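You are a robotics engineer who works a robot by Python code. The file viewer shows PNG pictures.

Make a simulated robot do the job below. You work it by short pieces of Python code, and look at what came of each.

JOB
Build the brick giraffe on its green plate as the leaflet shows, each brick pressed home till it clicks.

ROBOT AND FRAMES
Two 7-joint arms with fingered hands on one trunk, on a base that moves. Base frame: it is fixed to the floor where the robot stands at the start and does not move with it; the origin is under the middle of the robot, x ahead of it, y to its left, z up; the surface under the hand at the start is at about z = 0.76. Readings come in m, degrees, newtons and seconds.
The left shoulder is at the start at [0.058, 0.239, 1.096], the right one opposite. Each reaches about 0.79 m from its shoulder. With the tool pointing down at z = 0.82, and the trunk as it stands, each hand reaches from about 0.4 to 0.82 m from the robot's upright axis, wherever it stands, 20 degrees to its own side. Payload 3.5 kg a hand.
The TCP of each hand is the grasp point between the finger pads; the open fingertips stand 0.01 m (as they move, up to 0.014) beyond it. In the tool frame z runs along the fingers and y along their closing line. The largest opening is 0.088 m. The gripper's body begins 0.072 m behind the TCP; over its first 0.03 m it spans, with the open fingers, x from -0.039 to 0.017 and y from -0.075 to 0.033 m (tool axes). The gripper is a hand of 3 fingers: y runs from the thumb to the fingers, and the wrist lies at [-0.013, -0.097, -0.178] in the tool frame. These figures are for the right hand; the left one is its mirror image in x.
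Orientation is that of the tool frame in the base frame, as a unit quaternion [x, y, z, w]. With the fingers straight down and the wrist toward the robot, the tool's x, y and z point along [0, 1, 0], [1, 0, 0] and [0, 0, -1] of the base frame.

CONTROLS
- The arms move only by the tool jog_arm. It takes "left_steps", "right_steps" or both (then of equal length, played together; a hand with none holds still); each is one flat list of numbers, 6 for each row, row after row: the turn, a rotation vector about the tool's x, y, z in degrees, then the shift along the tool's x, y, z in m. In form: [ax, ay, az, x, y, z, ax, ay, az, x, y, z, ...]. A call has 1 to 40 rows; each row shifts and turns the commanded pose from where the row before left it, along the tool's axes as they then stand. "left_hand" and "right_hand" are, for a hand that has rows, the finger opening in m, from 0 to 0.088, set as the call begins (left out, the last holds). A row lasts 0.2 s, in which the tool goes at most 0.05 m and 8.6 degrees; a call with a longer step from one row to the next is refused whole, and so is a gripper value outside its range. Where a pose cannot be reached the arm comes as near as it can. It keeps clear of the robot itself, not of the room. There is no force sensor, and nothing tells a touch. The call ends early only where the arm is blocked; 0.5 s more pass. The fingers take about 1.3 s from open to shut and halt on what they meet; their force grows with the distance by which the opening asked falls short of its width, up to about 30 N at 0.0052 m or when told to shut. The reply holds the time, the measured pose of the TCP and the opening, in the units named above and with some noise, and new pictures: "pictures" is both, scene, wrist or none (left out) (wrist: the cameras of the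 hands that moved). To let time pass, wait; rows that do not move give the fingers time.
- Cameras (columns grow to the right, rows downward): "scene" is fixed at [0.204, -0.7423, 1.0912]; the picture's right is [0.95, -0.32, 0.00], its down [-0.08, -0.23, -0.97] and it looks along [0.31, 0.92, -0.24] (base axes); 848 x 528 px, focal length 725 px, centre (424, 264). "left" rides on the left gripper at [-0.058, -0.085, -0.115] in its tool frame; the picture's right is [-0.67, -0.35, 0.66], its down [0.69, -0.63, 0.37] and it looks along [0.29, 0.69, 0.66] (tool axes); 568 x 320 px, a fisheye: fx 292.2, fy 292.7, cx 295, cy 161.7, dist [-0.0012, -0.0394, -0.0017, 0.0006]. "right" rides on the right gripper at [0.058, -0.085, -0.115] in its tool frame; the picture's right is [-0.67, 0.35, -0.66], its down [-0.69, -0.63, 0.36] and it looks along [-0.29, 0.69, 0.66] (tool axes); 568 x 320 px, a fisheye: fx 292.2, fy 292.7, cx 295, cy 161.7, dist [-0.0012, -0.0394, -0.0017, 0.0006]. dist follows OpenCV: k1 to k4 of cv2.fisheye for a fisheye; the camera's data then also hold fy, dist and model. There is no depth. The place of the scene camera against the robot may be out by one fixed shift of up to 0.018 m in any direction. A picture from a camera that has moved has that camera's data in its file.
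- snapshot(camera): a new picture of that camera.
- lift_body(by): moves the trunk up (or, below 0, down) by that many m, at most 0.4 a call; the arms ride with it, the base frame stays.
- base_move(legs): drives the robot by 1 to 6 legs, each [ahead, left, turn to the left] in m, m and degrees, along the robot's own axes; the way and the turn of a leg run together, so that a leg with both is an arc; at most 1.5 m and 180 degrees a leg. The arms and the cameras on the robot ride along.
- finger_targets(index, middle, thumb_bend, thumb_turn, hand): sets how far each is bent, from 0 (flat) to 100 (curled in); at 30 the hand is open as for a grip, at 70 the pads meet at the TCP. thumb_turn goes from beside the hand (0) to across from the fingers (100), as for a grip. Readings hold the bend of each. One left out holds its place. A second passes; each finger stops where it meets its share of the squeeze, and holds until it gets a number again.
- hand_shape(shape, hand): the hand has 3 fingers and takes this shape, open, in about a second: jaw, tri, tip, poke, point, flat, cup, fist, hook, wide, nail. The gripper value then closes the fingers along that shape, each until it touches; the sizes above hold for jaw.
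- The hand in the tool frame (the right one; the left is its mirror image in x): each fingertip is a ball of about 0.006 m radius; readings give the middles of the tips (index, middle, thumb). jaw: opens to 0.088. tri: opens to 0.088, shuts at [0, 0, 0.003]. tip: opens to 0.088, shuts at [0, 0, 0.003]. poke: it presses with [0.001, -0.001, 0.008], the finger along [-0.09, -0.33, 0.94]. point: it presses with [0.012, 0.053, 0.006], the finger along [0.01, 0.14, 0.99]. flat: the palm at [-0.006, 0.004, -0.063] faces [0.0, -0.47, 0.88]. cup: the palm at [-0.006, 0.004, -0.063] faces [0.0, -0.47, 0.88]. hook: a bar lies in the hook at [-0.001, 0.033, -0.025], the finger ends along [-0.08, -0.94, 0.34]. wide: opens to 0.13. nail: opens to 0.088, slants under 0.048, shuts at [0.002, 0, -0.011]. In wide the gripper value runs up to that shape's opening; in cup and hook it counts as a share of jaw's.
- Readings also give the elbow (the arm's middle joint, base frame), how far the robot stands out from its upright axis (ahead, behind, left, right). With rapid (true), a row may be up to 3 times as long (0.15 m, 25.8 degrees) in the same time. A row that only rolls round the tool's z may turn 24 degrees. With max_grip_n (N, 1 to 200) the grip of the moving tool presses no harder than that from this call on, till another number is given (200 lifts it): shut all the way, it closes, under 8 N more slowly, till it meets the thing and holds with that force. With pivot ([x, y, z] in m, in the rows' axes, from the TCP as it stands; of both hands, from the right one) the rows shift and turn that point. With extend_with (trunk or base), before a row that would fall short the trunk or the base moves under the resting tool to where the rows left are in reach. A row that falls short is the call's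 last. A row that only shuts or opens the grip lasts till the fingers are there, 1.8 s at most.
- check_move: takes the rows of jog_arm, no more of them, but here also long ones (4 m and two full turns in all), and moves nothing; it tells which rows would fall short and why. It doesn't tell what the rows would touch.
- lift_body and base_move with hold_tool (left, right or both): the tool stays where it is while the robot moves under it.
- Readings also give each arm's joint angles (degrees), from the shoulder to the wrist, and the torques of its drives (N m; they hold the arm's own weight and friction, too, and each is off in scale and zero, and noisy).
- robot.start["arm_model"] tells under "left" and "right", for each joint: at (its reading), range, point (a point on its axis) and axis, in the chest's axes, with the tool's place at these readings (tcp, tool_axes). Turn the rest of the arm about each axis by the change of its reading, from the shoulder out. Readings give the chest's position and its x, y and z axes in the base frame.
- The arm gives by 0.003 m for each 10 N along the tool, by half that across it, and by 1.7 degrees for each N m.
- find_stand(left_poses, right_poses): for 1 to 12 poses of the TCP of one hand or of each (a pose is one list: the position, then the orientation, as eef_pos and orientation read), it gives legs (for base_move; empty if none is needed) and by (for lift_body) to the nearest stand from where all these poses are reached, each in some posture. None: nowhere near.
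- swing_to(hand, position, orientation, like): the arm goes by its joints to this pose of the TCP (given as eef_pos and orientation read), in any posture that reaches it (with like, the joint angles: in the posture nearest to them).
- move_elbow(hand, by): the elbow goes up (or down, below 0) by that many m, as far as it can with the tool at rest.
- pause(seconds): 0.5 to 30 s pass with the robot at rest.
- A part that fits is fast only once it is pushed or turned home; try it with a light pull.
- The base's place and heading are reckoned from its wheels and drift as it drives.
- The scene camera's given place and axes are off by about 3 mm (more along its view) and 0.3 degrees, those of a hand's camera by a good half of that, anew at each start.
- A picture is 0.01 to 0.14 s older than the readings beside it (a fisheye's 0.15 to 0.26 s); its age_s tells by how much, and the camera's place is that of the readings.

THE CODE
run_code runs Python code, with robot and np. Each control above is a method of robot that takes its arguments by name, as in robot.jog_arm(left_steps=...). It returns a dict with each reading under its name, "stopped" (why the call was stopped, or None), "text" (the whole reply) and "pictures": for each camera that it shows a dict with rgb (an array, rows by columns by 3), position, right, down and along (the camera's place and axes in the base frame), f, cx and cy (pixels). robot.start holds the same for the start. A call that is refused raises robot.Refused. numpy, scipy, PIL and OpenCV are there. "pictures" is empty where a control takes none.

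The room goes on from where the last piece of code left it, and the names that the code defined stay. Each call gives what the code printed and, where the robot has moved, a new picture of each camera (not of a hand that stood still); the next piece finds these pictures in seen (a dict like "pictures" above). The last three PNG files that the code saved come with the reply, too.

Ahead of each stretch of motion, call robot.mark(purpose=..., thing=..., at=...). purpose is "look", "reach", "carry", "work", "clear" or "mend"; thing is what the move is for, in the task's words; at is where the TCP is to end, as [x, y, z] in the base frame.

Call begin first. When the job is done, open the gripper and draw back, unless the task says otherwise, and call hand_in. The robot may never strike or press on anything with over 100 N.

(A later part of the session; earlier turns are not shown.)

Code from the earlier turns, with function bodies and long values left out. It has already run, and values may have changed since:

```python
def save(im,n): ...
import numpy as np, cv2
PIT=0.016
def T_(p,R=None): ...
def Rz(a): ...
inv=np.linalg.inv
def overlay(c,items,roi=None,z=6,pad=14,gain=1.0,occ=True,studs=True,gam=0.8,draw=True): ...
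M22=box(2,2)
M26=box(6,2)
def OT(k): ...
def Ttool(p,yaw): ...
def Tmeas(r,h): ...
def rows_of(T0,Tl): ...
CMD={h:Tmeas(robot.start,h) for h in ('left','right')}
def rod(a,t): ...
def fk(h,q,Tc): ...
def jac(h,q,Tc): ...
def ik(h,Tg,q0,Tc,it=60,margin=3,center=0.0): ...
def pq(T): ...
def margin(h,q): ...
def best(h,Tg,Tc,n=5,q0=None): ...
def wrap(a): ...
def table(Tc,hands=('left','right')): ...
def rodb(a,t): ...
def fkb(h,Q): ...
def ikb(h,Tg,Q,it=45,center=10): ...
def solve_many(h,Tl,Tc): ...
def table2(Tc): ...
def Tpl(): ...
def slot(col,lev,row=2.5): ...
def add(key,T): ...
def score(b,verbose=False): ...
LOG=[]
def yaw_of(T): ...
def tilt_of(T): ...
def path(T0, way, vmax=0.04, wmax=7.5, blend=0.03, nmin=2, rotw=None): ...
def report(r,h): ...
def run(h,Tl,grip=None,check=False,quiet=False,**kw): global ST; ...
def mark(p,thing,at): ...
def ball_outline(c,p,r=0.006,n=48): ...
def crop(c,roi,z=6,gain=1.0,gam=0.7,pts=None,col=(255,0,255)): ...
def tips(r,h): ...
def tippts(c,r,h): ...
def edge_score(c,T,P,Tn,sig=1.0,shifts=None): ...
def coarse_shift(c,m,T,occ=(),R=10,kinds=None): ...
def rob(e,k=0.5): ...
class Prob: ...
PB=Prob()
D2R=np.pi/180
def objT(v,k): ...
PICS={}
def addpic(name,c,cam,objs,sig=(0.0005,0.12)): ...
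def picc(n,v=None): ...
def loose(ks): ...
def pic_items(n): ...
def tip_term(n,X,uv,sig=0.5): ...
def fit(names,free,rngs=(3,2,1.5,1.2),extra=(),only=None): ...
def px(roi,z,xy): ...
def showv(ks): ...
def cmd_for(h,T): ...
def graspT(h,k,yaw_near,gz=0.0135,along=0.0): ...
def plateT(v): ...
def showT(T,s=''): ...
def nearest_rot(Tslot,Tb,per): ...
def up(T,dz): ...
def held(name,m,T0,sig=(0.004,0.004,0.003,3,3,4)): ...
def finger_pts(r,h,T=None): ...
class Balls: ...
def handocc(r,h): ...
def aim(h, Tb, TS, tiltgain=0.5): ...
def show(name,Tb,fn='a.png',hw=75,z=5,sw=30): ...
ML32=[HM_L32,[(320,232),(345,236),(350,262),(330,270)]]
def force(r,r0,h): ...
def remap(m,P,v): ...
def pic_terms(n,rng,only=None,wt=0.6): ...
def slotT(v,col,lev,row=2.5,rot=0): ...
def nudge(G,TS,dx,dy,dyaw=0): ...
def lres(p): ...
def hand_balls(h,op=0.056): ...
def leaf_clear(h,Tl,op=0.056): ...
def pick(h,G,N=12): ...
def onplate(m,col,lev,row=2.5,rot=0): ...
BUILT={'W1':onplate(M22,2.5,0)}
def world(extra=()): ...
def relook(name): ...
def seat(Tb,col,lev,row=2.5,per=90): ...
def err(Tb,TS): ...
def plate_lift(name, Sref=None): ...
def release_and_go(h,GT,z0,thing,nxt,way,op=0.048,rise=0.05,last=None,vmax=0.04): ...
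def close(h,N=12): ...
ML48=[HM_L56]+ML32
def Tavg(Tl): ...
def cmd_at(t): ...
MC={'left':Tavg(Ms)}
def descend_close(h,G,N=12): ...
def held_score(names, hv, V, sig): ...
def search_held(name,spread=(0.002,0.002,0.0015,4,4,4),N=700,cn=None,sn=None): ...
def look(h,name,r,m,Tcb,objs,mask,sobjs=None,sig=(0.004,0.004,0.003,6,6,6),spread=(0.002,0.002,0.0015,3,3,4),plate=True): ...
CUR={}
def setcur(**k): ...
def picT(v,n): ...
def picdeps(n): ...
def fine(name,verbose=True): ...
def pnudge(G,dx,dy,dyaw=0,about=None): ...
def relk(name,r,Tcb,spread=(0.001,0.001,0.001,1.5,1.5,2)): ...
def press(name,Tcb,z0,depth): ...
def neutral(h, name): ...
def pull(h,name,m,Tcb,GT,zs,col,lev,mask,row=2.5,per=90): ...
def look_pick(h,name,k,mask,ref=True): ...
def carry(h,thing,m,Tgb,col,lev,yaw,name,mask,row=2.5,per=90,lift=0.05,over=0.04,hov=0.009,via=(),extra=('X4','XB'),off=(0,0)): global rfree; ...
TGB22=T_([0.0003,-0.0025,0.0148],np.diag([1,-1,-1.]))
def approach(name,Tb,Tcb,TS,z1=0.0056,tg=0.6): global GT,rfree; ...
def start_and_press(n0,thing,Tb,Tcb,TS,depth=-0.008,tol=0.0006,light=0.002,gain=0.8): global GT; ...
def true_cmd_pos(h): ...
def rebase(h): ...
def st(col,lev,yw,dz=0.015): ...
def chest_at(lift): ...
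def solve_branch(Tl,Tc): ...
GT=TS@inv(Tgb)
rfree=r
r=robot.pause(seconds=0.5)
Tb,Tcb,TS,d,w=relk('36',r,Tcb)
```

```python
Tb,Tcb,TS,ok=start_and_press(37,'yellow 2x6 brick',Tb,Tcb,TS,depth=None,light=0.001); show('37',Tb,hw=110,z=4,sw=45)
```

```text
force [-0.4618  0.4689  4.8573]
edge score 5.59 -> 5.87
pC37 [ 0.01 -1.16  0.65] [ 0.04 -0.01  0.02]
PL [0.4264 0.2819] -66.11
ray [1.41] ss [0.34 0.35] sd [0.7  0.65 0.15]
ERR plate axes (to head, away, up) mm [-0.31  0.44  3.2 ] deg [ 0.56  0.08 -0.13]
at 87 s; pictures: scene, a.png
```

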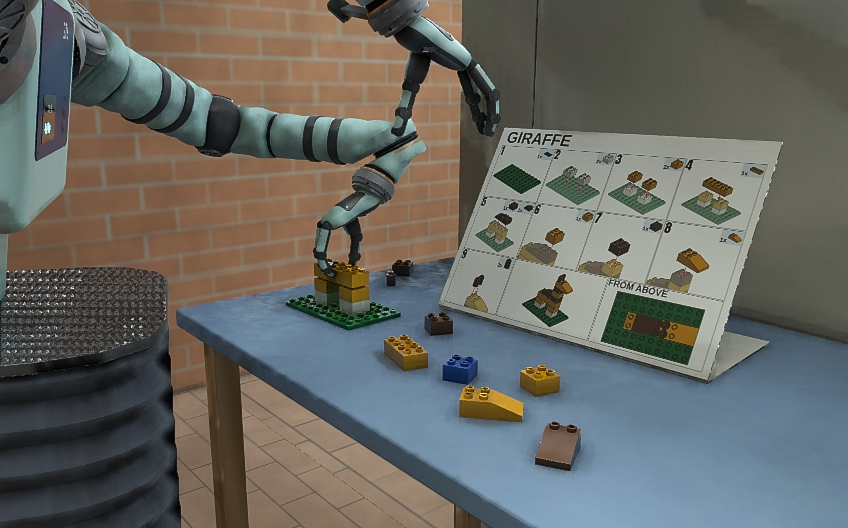

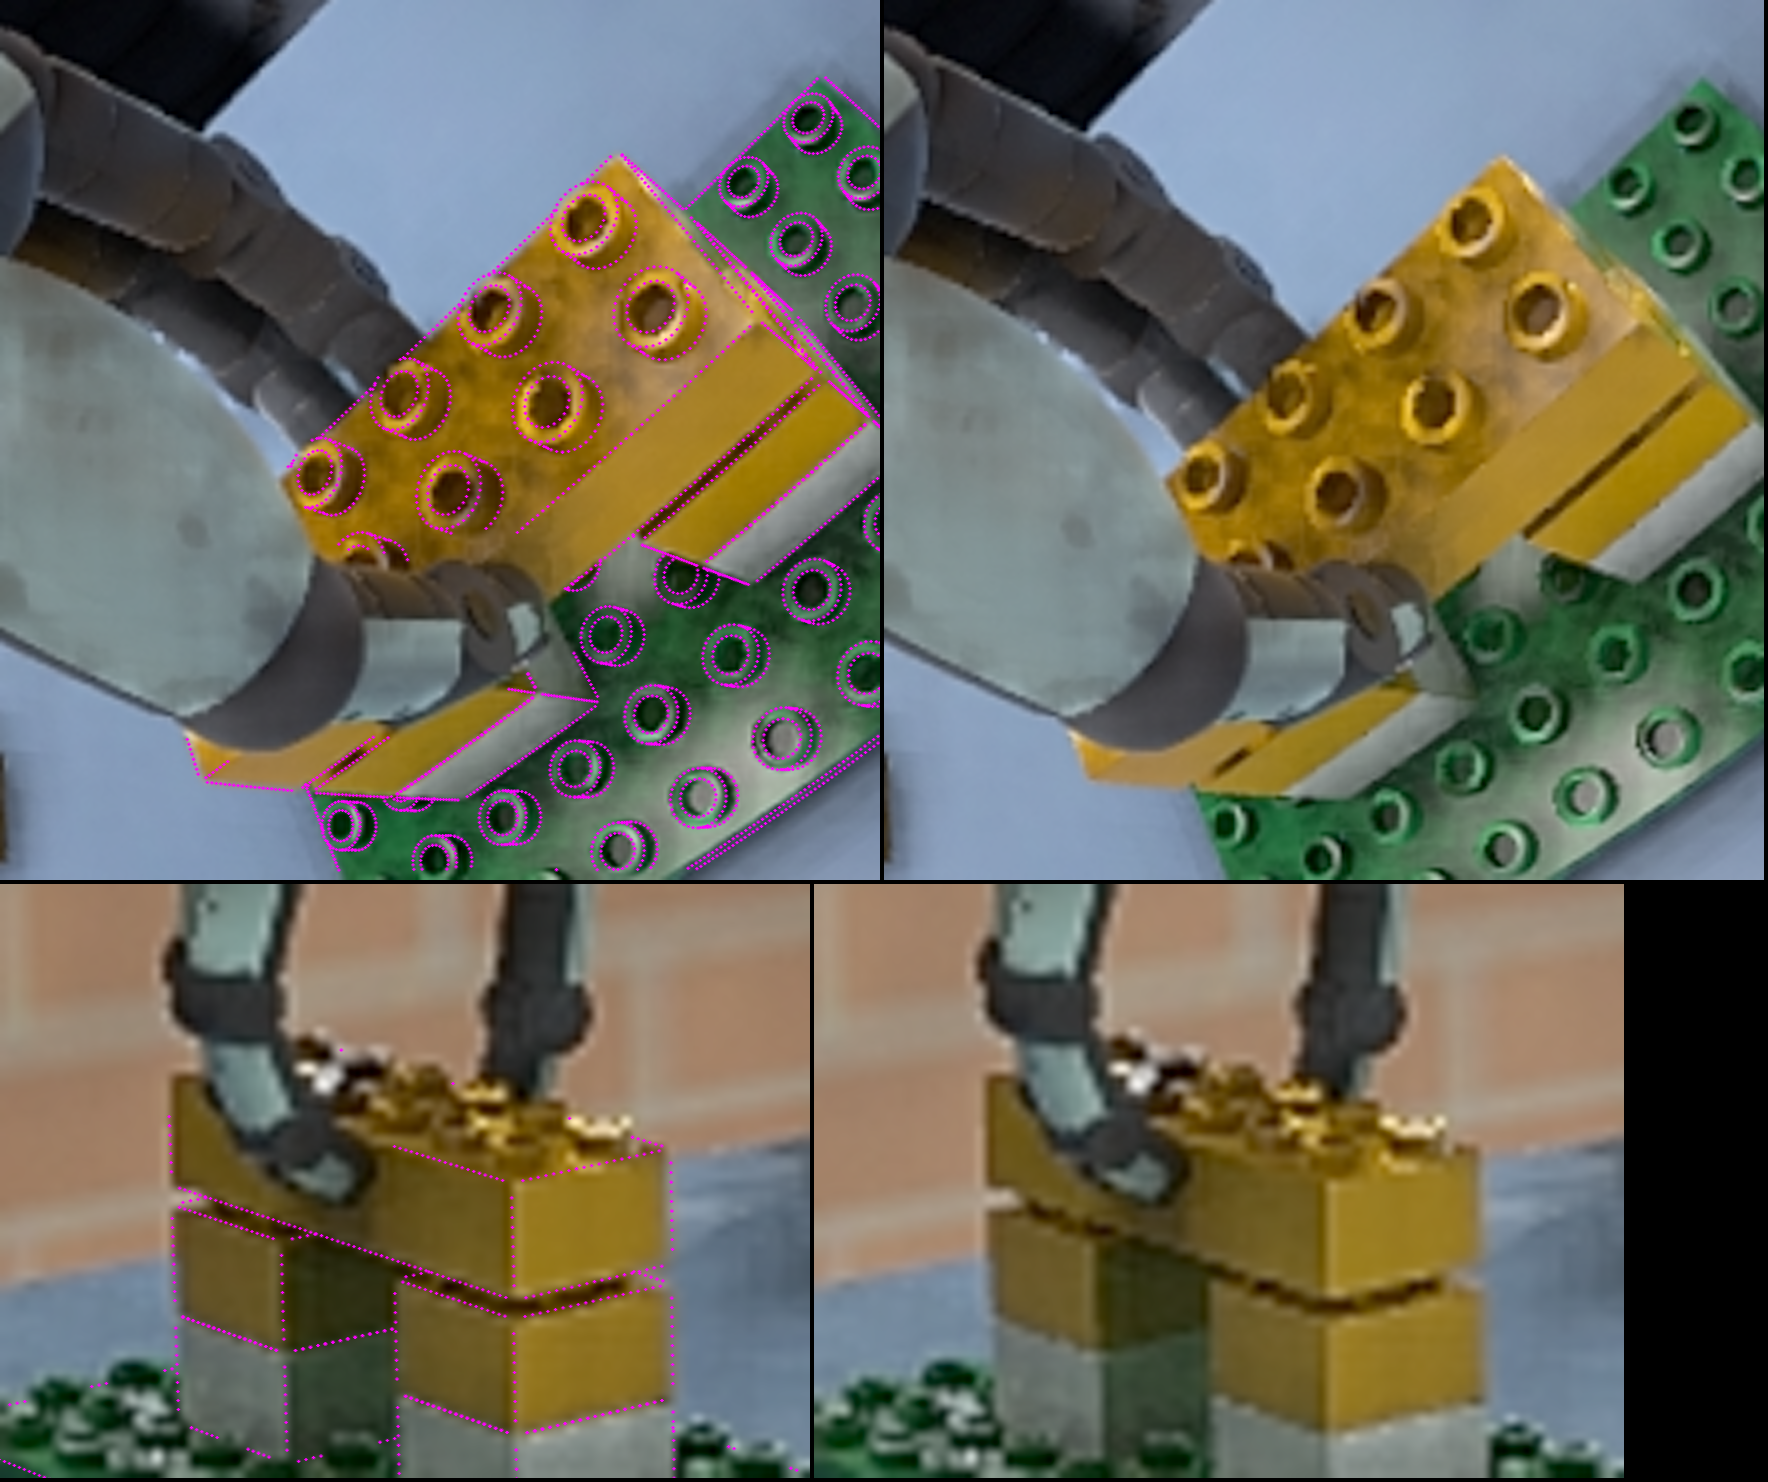

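```python
def press(name,Tcb,z0,depth,N=None,**sk):
    h=CUR['h']; n=int(np.ceil((z0-depth)/0.0025)); pl=[up(GT,q) for q in np.linspace(z0,depth,n+1)[1:]]
    kw={} if N is None else dict(grip=0.0,max_grip_n=N)
    r=run(h,pl+[pl[-1]],**kw); print('force',force(r,rfree,h),r[h+'_fingertips'])
    out=relk(name,r,Tcb,spread=(0.001,0.001,0.0015,1.5,1.5,2)); show(name,out[0],**(sk or dict(sw=22))); return out
Tb,Tcb,TS,d,w=press('38',Tcb,0.001,-0.013,N=22,hw=110,z=4,sw=45)
```

```text
left t=88.5 stopped=None pos=[0.4251 0.2818 0.8195] yaw=-156.08 tilt=[-0.35  0.09] meas-cmd=[ 0.6  0.1 11.7]mm grip=0.024
   q [51.7, 55.3, -45.4, 84.6, 151.2, -136.0, -67.8] elbow [0.2665, 0.4406, 1.0236] tq [2.82, 2.53, -0.35, 0.7, -0.91, 0.14, -0.24]
force [-0.0366  4.6913 25.8345] [[-0.0024, 0.017, 0.003], [0.0081, 0.0178, 0.0029], [-0.0001, -0.0207, 0.0019]]
edge score 3.94 -> 5.56
pC38 [ 0.96 -2.11  0.8 ] [ 0.09 -0.02 -0.01]
PL [0.4265 0.2812] -66.19
ray [0.84] ss [0.62 0.52] sd [0.71 0.68 0.2 ]
ERR plate axes (to head, away, up) mm [-0.16  0.17 -0.55] deg [ 0.12  0.4  -0.16]
at 89 s; pictures: scene, left, a.png
```

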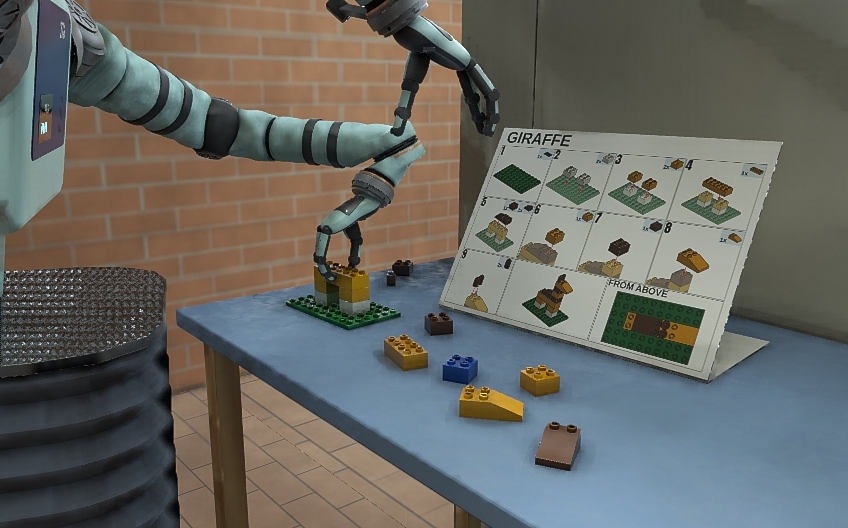

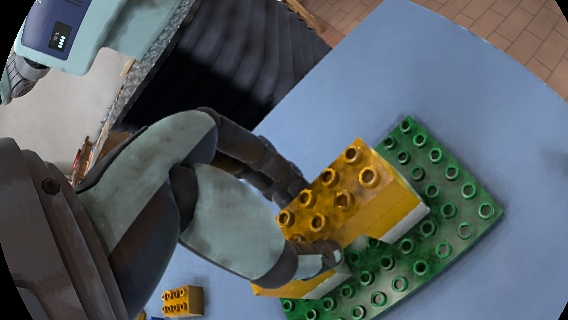

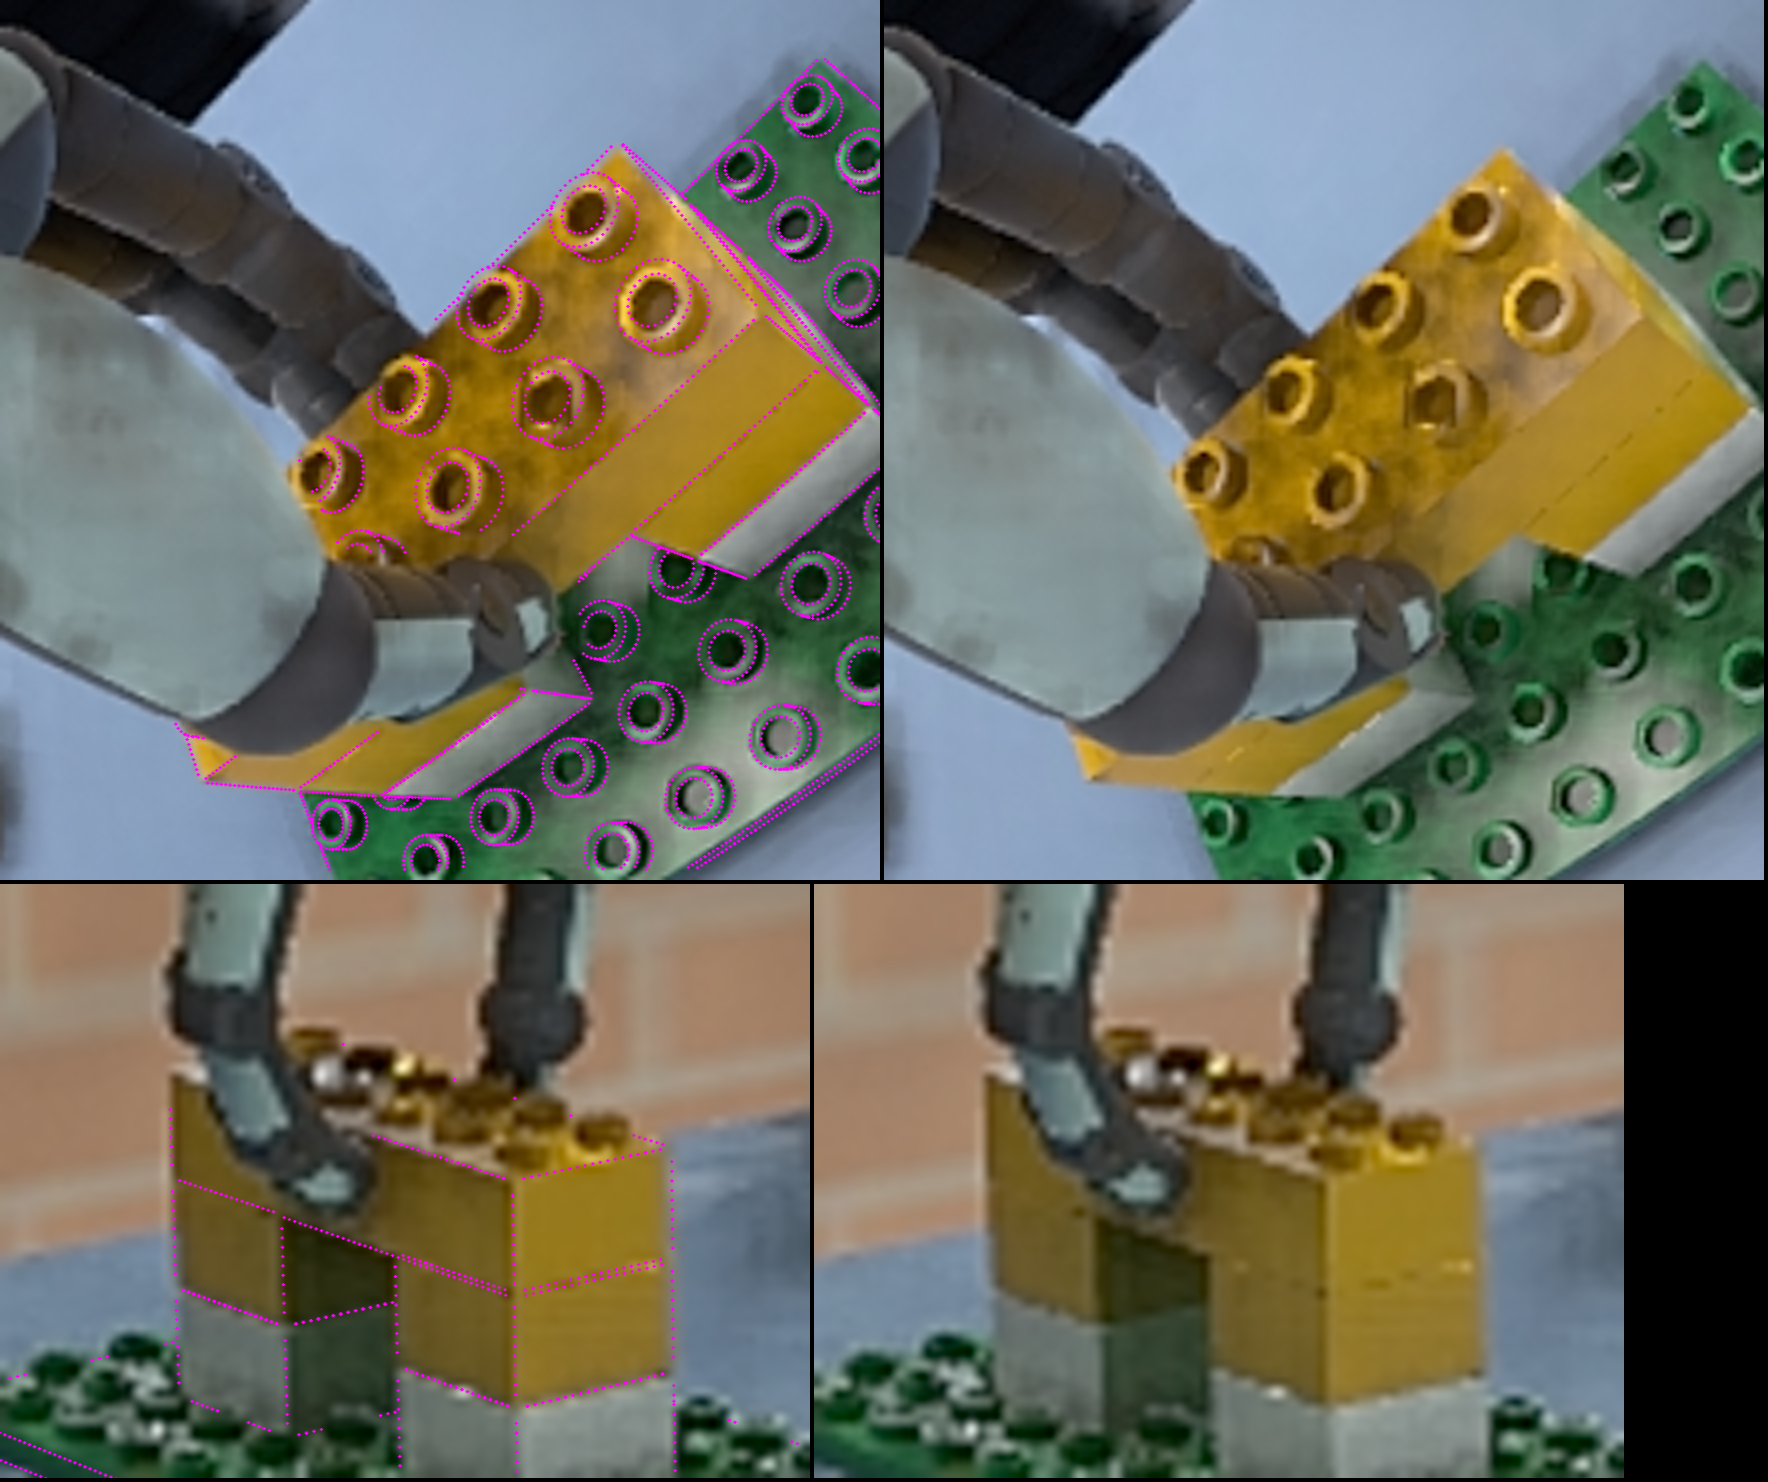

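```python
LH_=0.0190
def slotT(v,col,lev,row=2.5,rot=0): return plateT(v)@T_([(col-4.5)*PIT*v['dims'][3],(row-2.5)*PIT*v['dims'][3],v['dims'][0]+lev*LH_],Rz(rot))
z0=neutral('left','38'); print(z0)
mark('work','yellow 2x6 brick (light pull)',up(GT,z0+0.005))
r=run('left',[up(GT,z0-0.005)],grip=0.0,max_grip_n=12,quiet=True)
Tb,d,rise=pull('left','39',M26,Tcb,GT,[z0-0.001,z0+0.002,z0+0.0048,z0+0.0048],4.5,2,ML32,per=180)
BUILT['Y6']=onplate(M26,4.5,2)
G=graspT('left','Bb',-30,gz=0.0137); Gc=cmd_for('left',G)
pl=path(CMD['left'],[up(GT,0.035),up(Gc,0.075),up(Gc,0.022)],blend=0.02)+[Gc]; run('left',pl,check=True)
save(np.vstack([crop(PICS['S38']['c'],(280,255,410,335),8),crop(PICS['S39']['c'],(280,255,410,335),8)]),'b.png')
```

```text
-0.0047131285534901535
force [ 1.2613 -0.6288 -2.657 ]
ERR plate axes (to head, away, up) mm [ 0.08 -0.19 -0.91] deg [-0.19  0.11 -0.12]
lift [-0.37 -0.49  1.51] [-0.01  0.74 -0.06]
plate rise under the brick mm 1.51
24 rows: every row is in reach
left fingertips at the last pose, as now bent (base frame): [[0.591, 0.455, 0.776], [0.599, 0.466, 0.775], [0.559, 0.478, 0.777]]
at 90 s; pictures: scene, left, b.png
```

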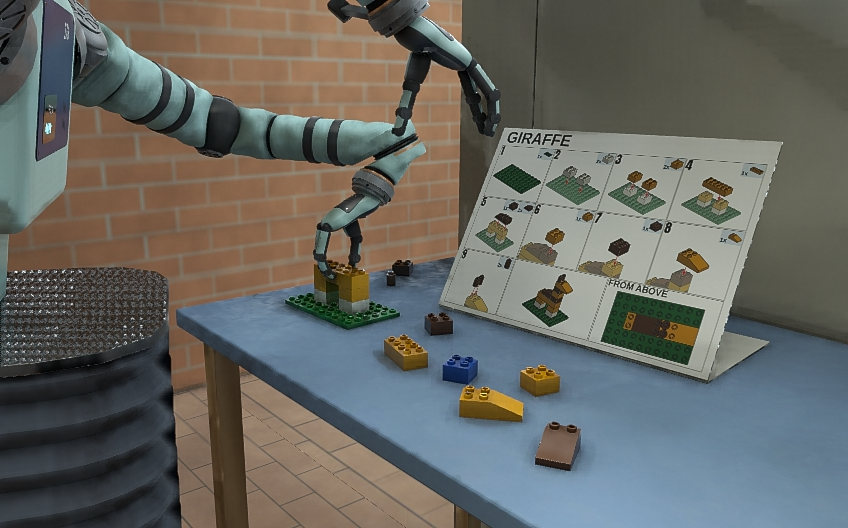

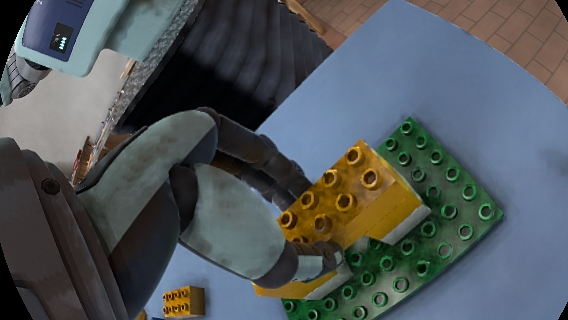

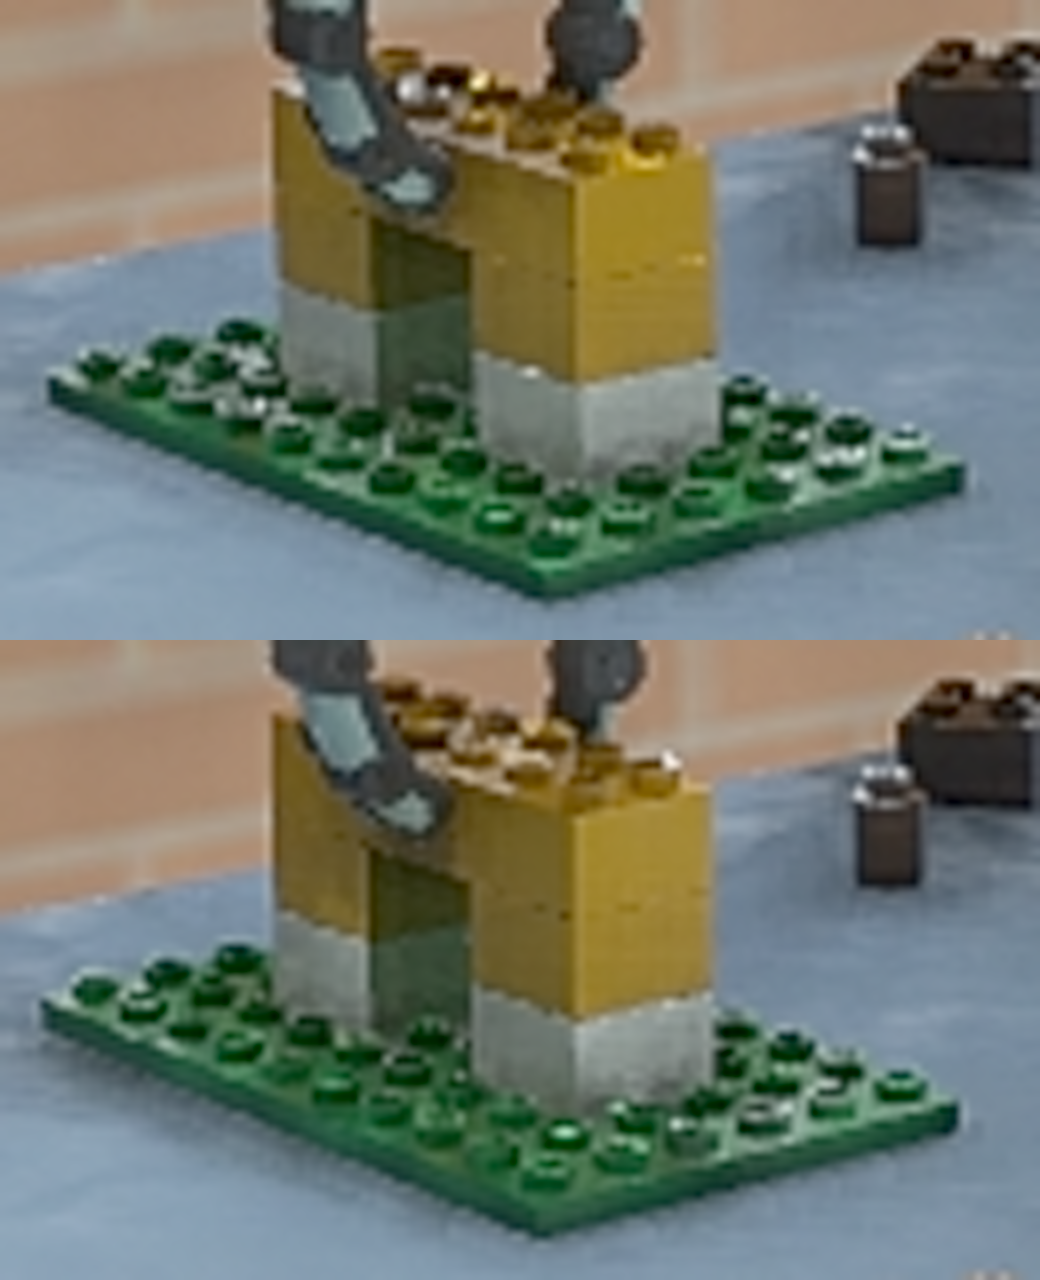

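```python
def release_and_go(h,GT,z0,thing,nxt,way,op=0.048,rise=0.05,vmax=0.04,other=None):
    mark('clear',thing,up(GT,rise)); run(h,[up(GT,z0)],quiet=True)
    if nxt: mark('reach',nxt,way[-1])
    pl=[CMD[h]]*2+path(CMD[h],[up(GT,rise)]+way,blend=0.02,vmax=vmax); pl+=[pl[-1]]
    c=leaf_clear(h,pl,op); print('leaflet clearance',c); assert c>0.008
    return run(h,pl,grip=op)
r=release_and_go('left',GT,z0+0.0015,'yellow 2x6 brick','brown 2x2 brick',[up(Gc,0.075),up(Gc,0.022)],rise=0.035)
n=look_pick('left','40','Bb',ML48)
```

```text
leaflet clearance 0.098
left t=96.9 stopped=None pos=[0.5784 0.4666 0.7998] yaw=-29.49 tilt=[-0.1  -0.06] meas-cmd=[-0.9 -0.2  1.8]mm grip=0.0471
   q [42.6, 65.1, -34.8, 60.2, 114.4, -58.5, -27.2] elbow [0.2206, 0.4831, 1.0388] tq [9.98, 12.25, 5.46, 1.6, 0.19, 0.37, 0.05]
PL [0.4267 0.2818] -66.41
shift [3. 3.]
Bb [0.5792 0.4678] -29.24
pC40 [-1.04 -1.06 -0.34] [ 0.03 -0.03  0.  ]
true-cmd mm [0.1 1.6 1.8]
brick in tool [-0.6   0.2  38.75] [127.6  126.92  -0.32]
at 97 s; pictures: scene, left, a.png
```

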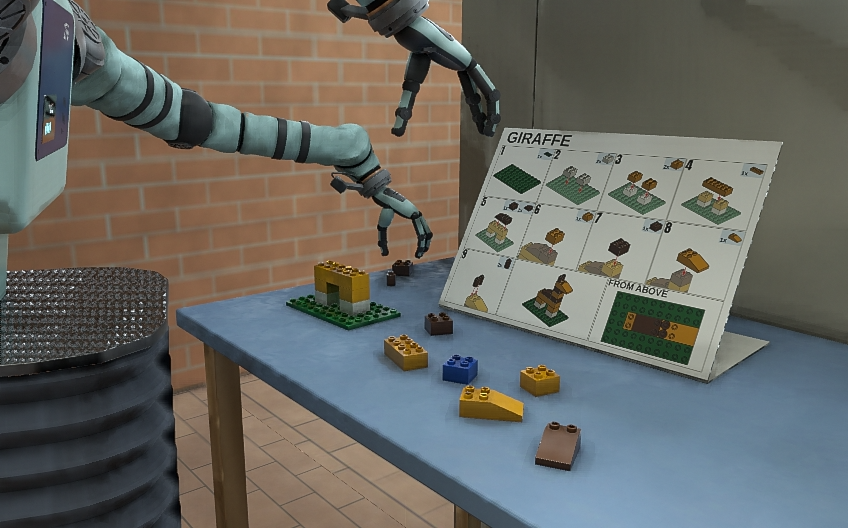

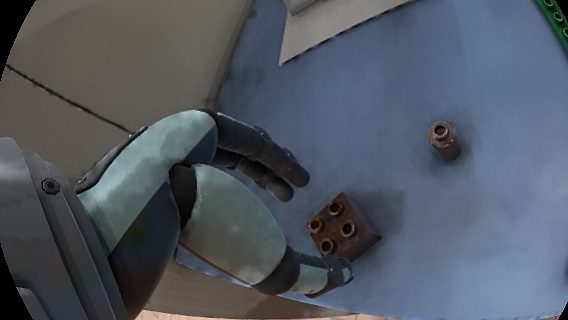

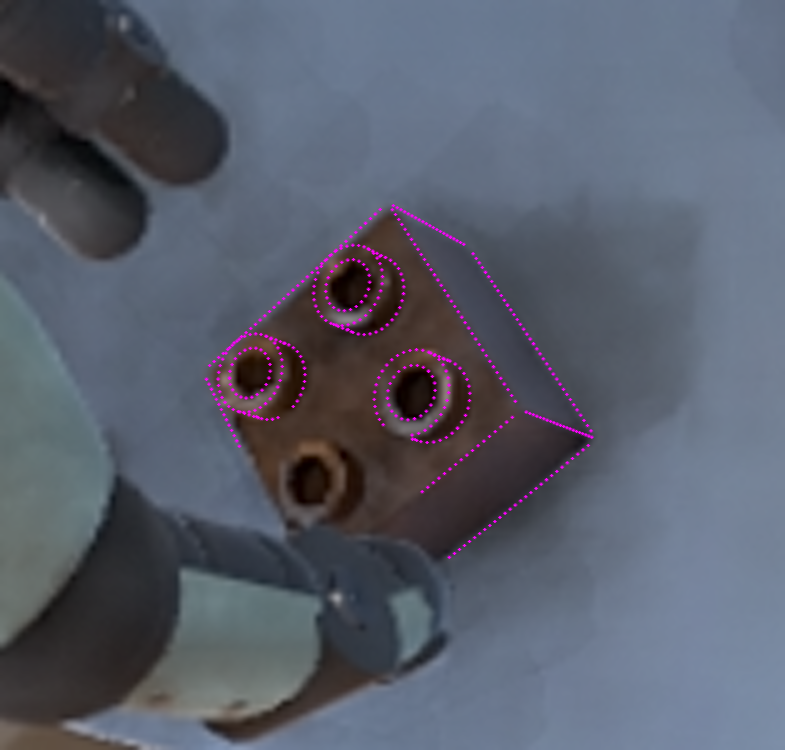

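```python
def carry(h,thing,m,Tgb,col,lev,yaw,name,mask,row=2.5,per=90,lift=0.05,over=0.04,hov=0.009,via=(),extra=('X4','XB'),off=(0,0),sk={}):
    global rfree
    setcur(h=h,m=m,mask=mask,col=col,lev=lev,row=row,per=per,extra=extra)
    TS=seat(Ttool([0,0,0],yaw)@Tgb,col,lev,row,per); GT=T_(plateT(PB.v)[:3,:3]@[off[0],off[1],0])@TS@inv(Tgb)
    mark('carry',thing,GT); A=up(CMD[h],lift); B=up(GT,over)
    pl=path(CMD[h],[A]+list(via)+[B,up(GT,hov)],vmax=0.04,blend=0.02); pl+=[pl[-1]]; c=leaf_clear(h,pl,0.032); print('leaflet clearance',c); assert c>0.008
    ck=robot.check_move(**{h+'_steps':rows_of(CMD[h],pl)}); assert 'short' not in ck['text'],ck['text']
    r=run(h,pl); rfree=r; print(r[h+'_fingertips'])
    Tb,Tcb,TS,d,w=relk(name,r,inv(MC[h])@Tgb,spread=(0.002,0.002,0.0015,3,3,4)); show(name,Tb,**sk); return Tb,Tcb,TS
G=graspT('left','Bb',-30,gz=0.0137); G=G@T_([-0.0007,0,0])
r=descend_close('left',G)
pa=PB.v['PL'][2]/D2R
Tb,Tcb,TS=carry('left','brown 2x2 brick',M22,TGB22,6.5,3,pa,'41',ML32,lift=0.075,over=0.032)
```

```text
left t=99.4 stopped=None pos=[0.5784 0.4677 0.7776] yaw=-29.08 tilt=[-0.3  -0.17] meas-cmd=[-0.2  1.1  1.6]mm grip=0.0253
   q [41.9, 62.4, -34.5, 57.1, 113.6, -57.1, -29.9] elbow [0.2216, 0.4745, 1.0285] tq [9.95, 12.47, 4.99, 1.65, 0.21, 0.3, 0.04]
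[[-0.0053, 0.0176, 0.003], [0.0092, 0.0176, 0.0039], [0.0006, -0.0218, 0.0032]]
leaflet clearance 0.091
left t=102.2 stopped=None pos=[0.44   0.2507 0.8501] yaw=-66.23 tilt=[0.09 0.14] meas-cmd=[-0.1  0.4  2.1]mm grip=0.0245
   q [35.8, 74.8, -37.6, 113.0, 108.6, -60.1, -15.4] elbow [0.1779, 0.5111, 1.0656] tq [7.96, 9.43, 6.22, 1.61, 0.28, 0.33, 0.01]
[[-0.005, 0.0168, 0.0032], [0.0092, 0.0175, 0.004], [0.0006, -0.0218, 0.0032]]
edge score 4.21 -> 5.6
pC41 [-1.66 -1.23 -0.65] [ 0.11 -0.   -0.02]
PL [0.4266 0.2814] -66.21
ray [0.06] ss [0.27 0.63] sd [0.39 0.58 0.23]
ERR plate axes (to head, away, up) mm [ 0.15 -0.6   9.53] deg [0.08 0.39 2.  ]
at 102 s; pictures: scene, left, a.png
```

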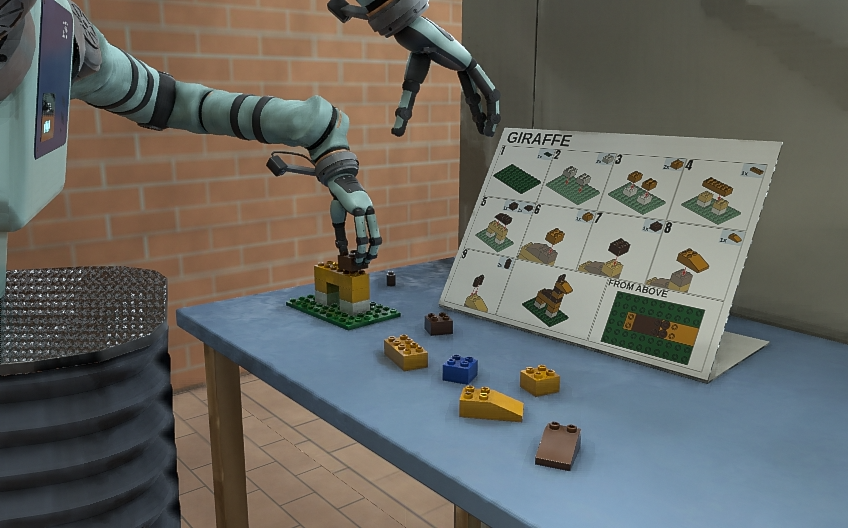

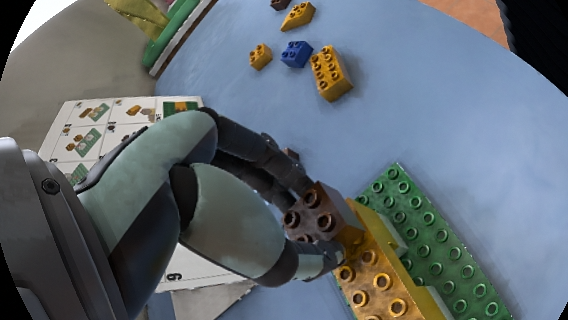

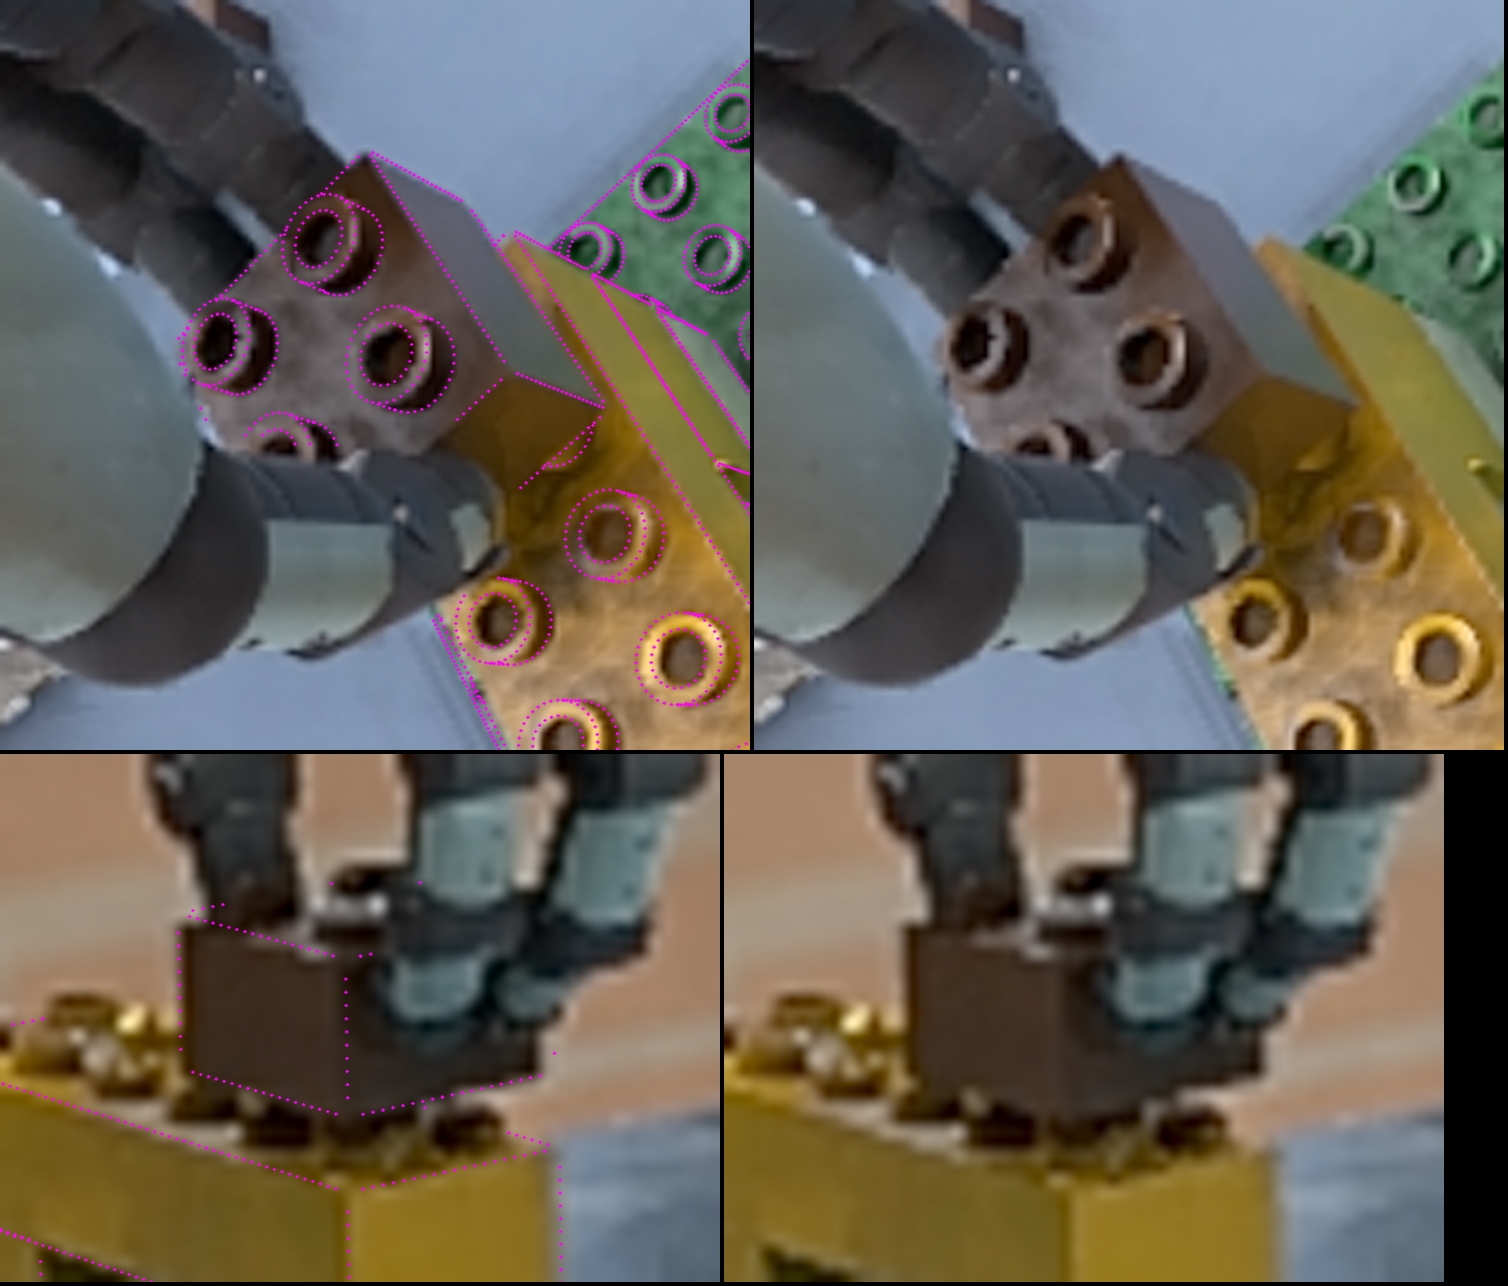

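```python
def start_and_press(n0,thing,Tb,Tcb,TS,depth=-0.008,tol=0.0006,light=0.002,gain=0.8,N=None,sk={}):
    global GT
    h=CUR['h']; z=(inv(TS)@Tb)[2,3]; G1=aim(h,Tb,TS,0.3); G0_=up(CMD[h],-z)
    GT=T_(G0_[:3,3]+gain*(G1[:3,3]-G0_[:3,3]),G1[:3,:3]); GT[2,3]=G1[2,3]
    mark('work',thing,GT)
    zs=np.linspace(max(z-0.001,0.0052),light,4 if z<0.007 else 5)
    r=run(h,[up(GT,q) for q in zs]+[up(GT,light)],quiet=True); print('force',force(r,rfree,h))
    nm=str(n0); Tb,Tcb,TS,d,w=relk(nm,r,Tcb); ok=False; show(nm,Tb,**(sk or dict(sw=22)))
    if np.hypot(d[0],d[1])<tol and d[2]<0.0042 and abs(w[2])<1.5 and depth is not None:
        nm+='p'; Tb,Tcb,TS,d,w=press(nm,Tcb,light,depth,N,**sk); ok=True
    return Tb,Tcb,TS,ok
Tb,Tcb,TS,ok=start_and_press(42,'brown 2x2 brick',Tb,Tcb,TS,depth=-0.0088,gain=0.9,light=0.0015)
```

```text
force [-2.5894  2.2115  6.1231]
edge score 5.25 -> 5.63
pC42 [-0.07 -0.49 -0.79] [ 0.05  0.04 -0.  ]
PL [0.4264 0.2815] -66.26
ray [-0.19] ss [0.23 0.74] sd [0.38 0.57 0.23]
ERR plate axes (to head, away, up) mm [0.27 0.35 3.17] deg [ 0.39 -0.24  0.29]
left t=104.8 stopped=None pos=[0.4403 0.25   0.8392] yaw=-67.85 tilt=[ 0.25 -0.07] meas-cmd=[-0.2 -0.6  9.5]mm grip=0.025
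   q [35.4, 72.9, -38.1, 110.7, 109.3, -60.5, -19.1] elbow [0.1844, 0.5053, 1.0559] tq [2.72, 7.33, 0.22, 0.0, -0.51, -0.86, -0.11]
force [-1.5157  2.2597 17.5415] [[-0.005, 0.0168, 0.0032], [0.0084, 0.017, 0.0028], [0.0006, -0.0218, 0.0032]]
edge score 4.53 -> 6.04
pC42p [-0.44 -1.01 -0.51] [0.11 0.03 0.  ]
PL [0.4263 0.2816] -66.14
ray [-0.25] ss [0.14 0.67] sd [0.38 0.59 0.22]
ERR plate axes (to head, away, up) mm [ 0.43  0.22 -0.02] deg [ 0.53 -0.07  0.07]
at 105 s; pictures: scene, left, a.png
```

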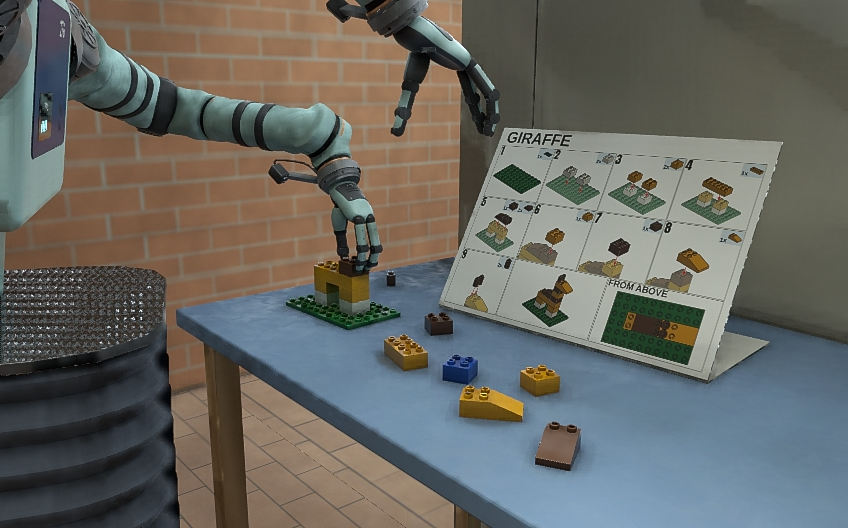

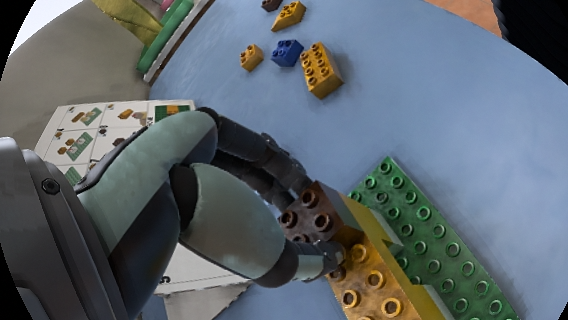

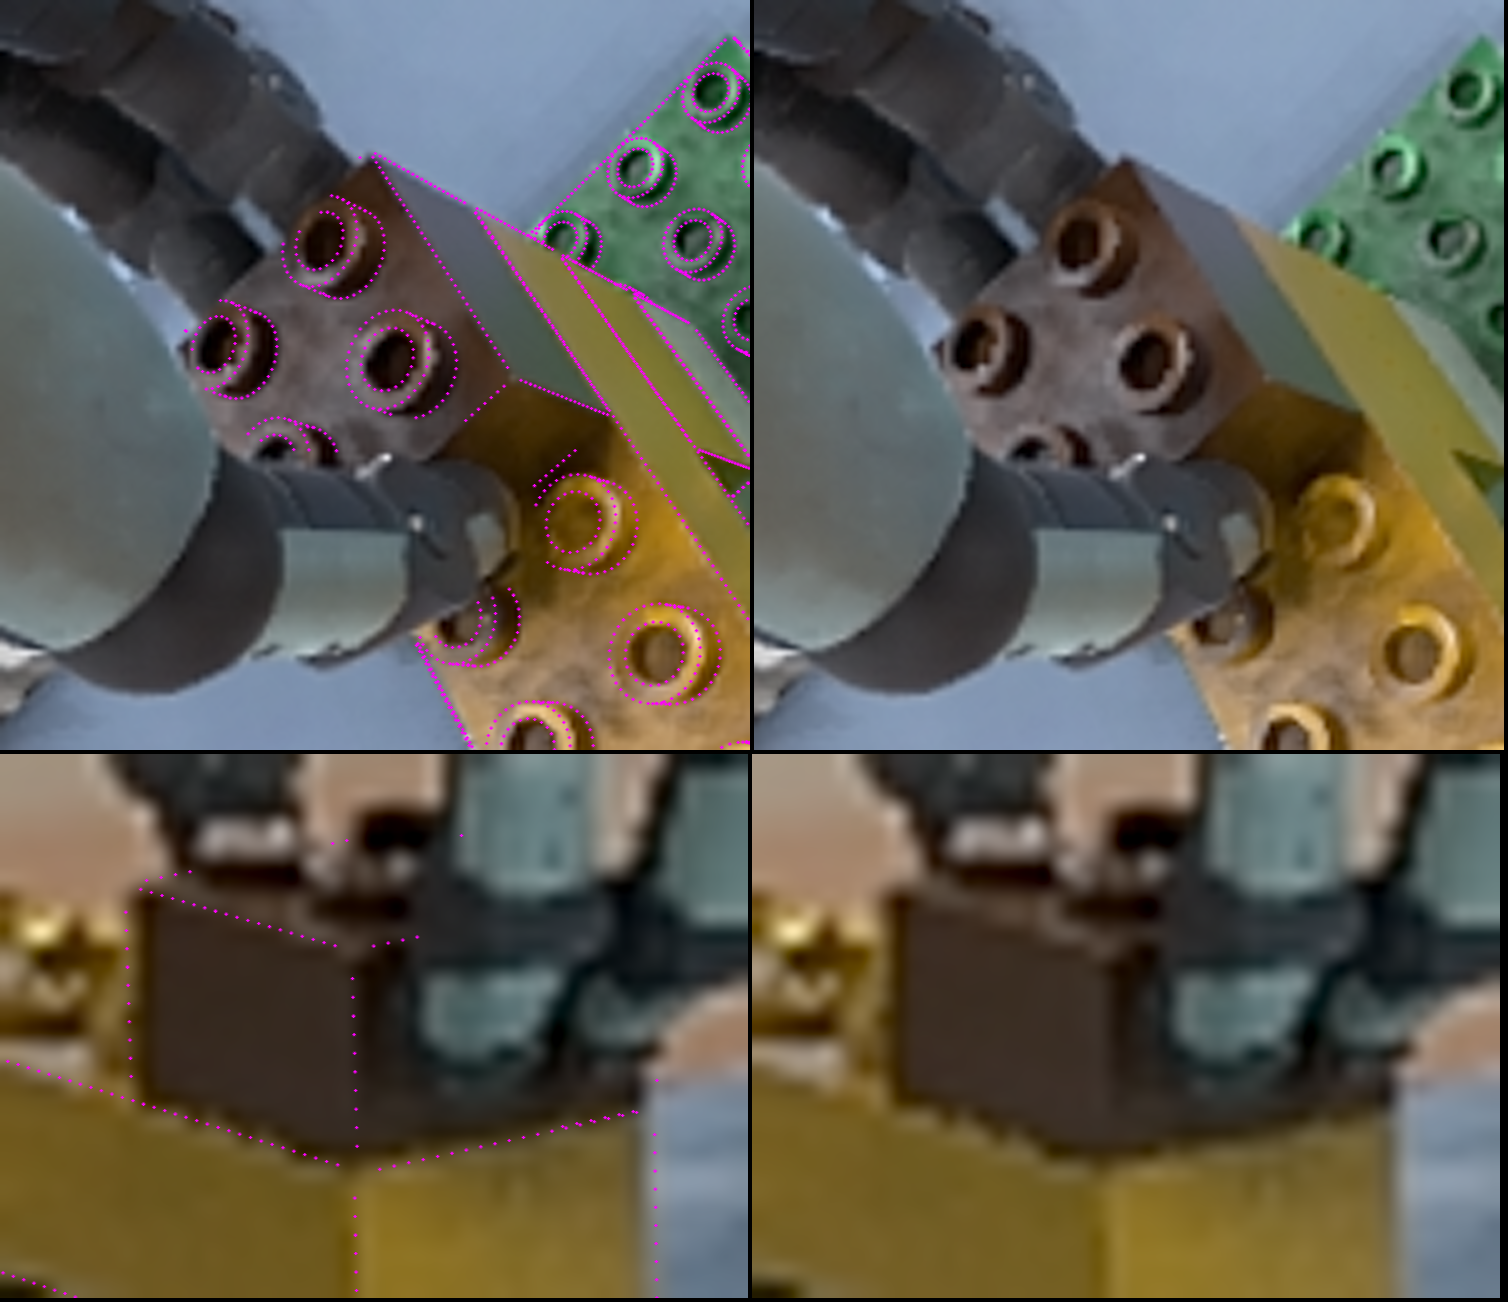

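```python
z0=neutral('left','42p'); print(z0)
mark('work','brown 2x2 brick (light pull)',up(GT,z0+0.005))
Tb,d,rise=pull('left','43',M22,Tcb,GT,[z0-0.002,z0+0.002,z0+0.0048,z0+0.0048],6.5,3,ML32)
BUILT['Bb']=onplate(M22,6.5,3)
G=graspT('left','BS',-40,along=-0.006,gz=0.0125); Gc=cmd_for('left',G); print(G[:3,3],yaw_of(G))
plL=[up(GT,z0+0.0015)]*2+path(up(GT,z0+0.0015),[up(GT,0.035),up(Gc,0.085),up(Gc,0.025)],blend=0.02)
PARK=Ttool([0.42,-0.40,1.16],0)
plR=path(CMD['right'],[PARK]); plR+=[plR[-1]]*(len(plL)+1-len(plR))
ck=robot.check_move(left_steps=rows_of(CMD['left'],plL+[Gc]),right_steps=rows_of(CMD['right'],plR)); print(len(plL),ck['text'],leaf_clear('left',plL,0.048),leaf_clear('right',plR,0.088))
```

```text
-0.0016634676999234266
force [-1.0733  0.9302 -0.0217]
ERR plate axes (to head, away, up) mm [-0.06  3.32  2.6 ] deg [0.7  0.55 0.32]
lift [ 0.18  0.21 -1.22] [-1.61 -1.19  0.04]
plate rise under the brick mm -0.55
[ 0.5216 -0.209   0.7766] -41.71550218471905
20 right hand would fall short: row 13 (row 13: joint 7 at its end (1 is at the shoulder); short by 0.015 m and 0.0 degrees; another posture of the arm reaches the last pose; with extend_with the robot looks for a place from which the rows are in reach)
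left fingertips at the last pose, as now bent (base frame): [[0.534, -0.224, 0.773], [0.543, -0.214, 0.773], [0.508, -0.194, 0.774]]
right fingertips at the last pose, as now bent (base frame): [[0.468, -0.395, 1.16], [0.469, -0.409, 1.159], [0.369, -0.4, 1.161]] 0.126 0.255
at 106 s; pictures: scene, left
```

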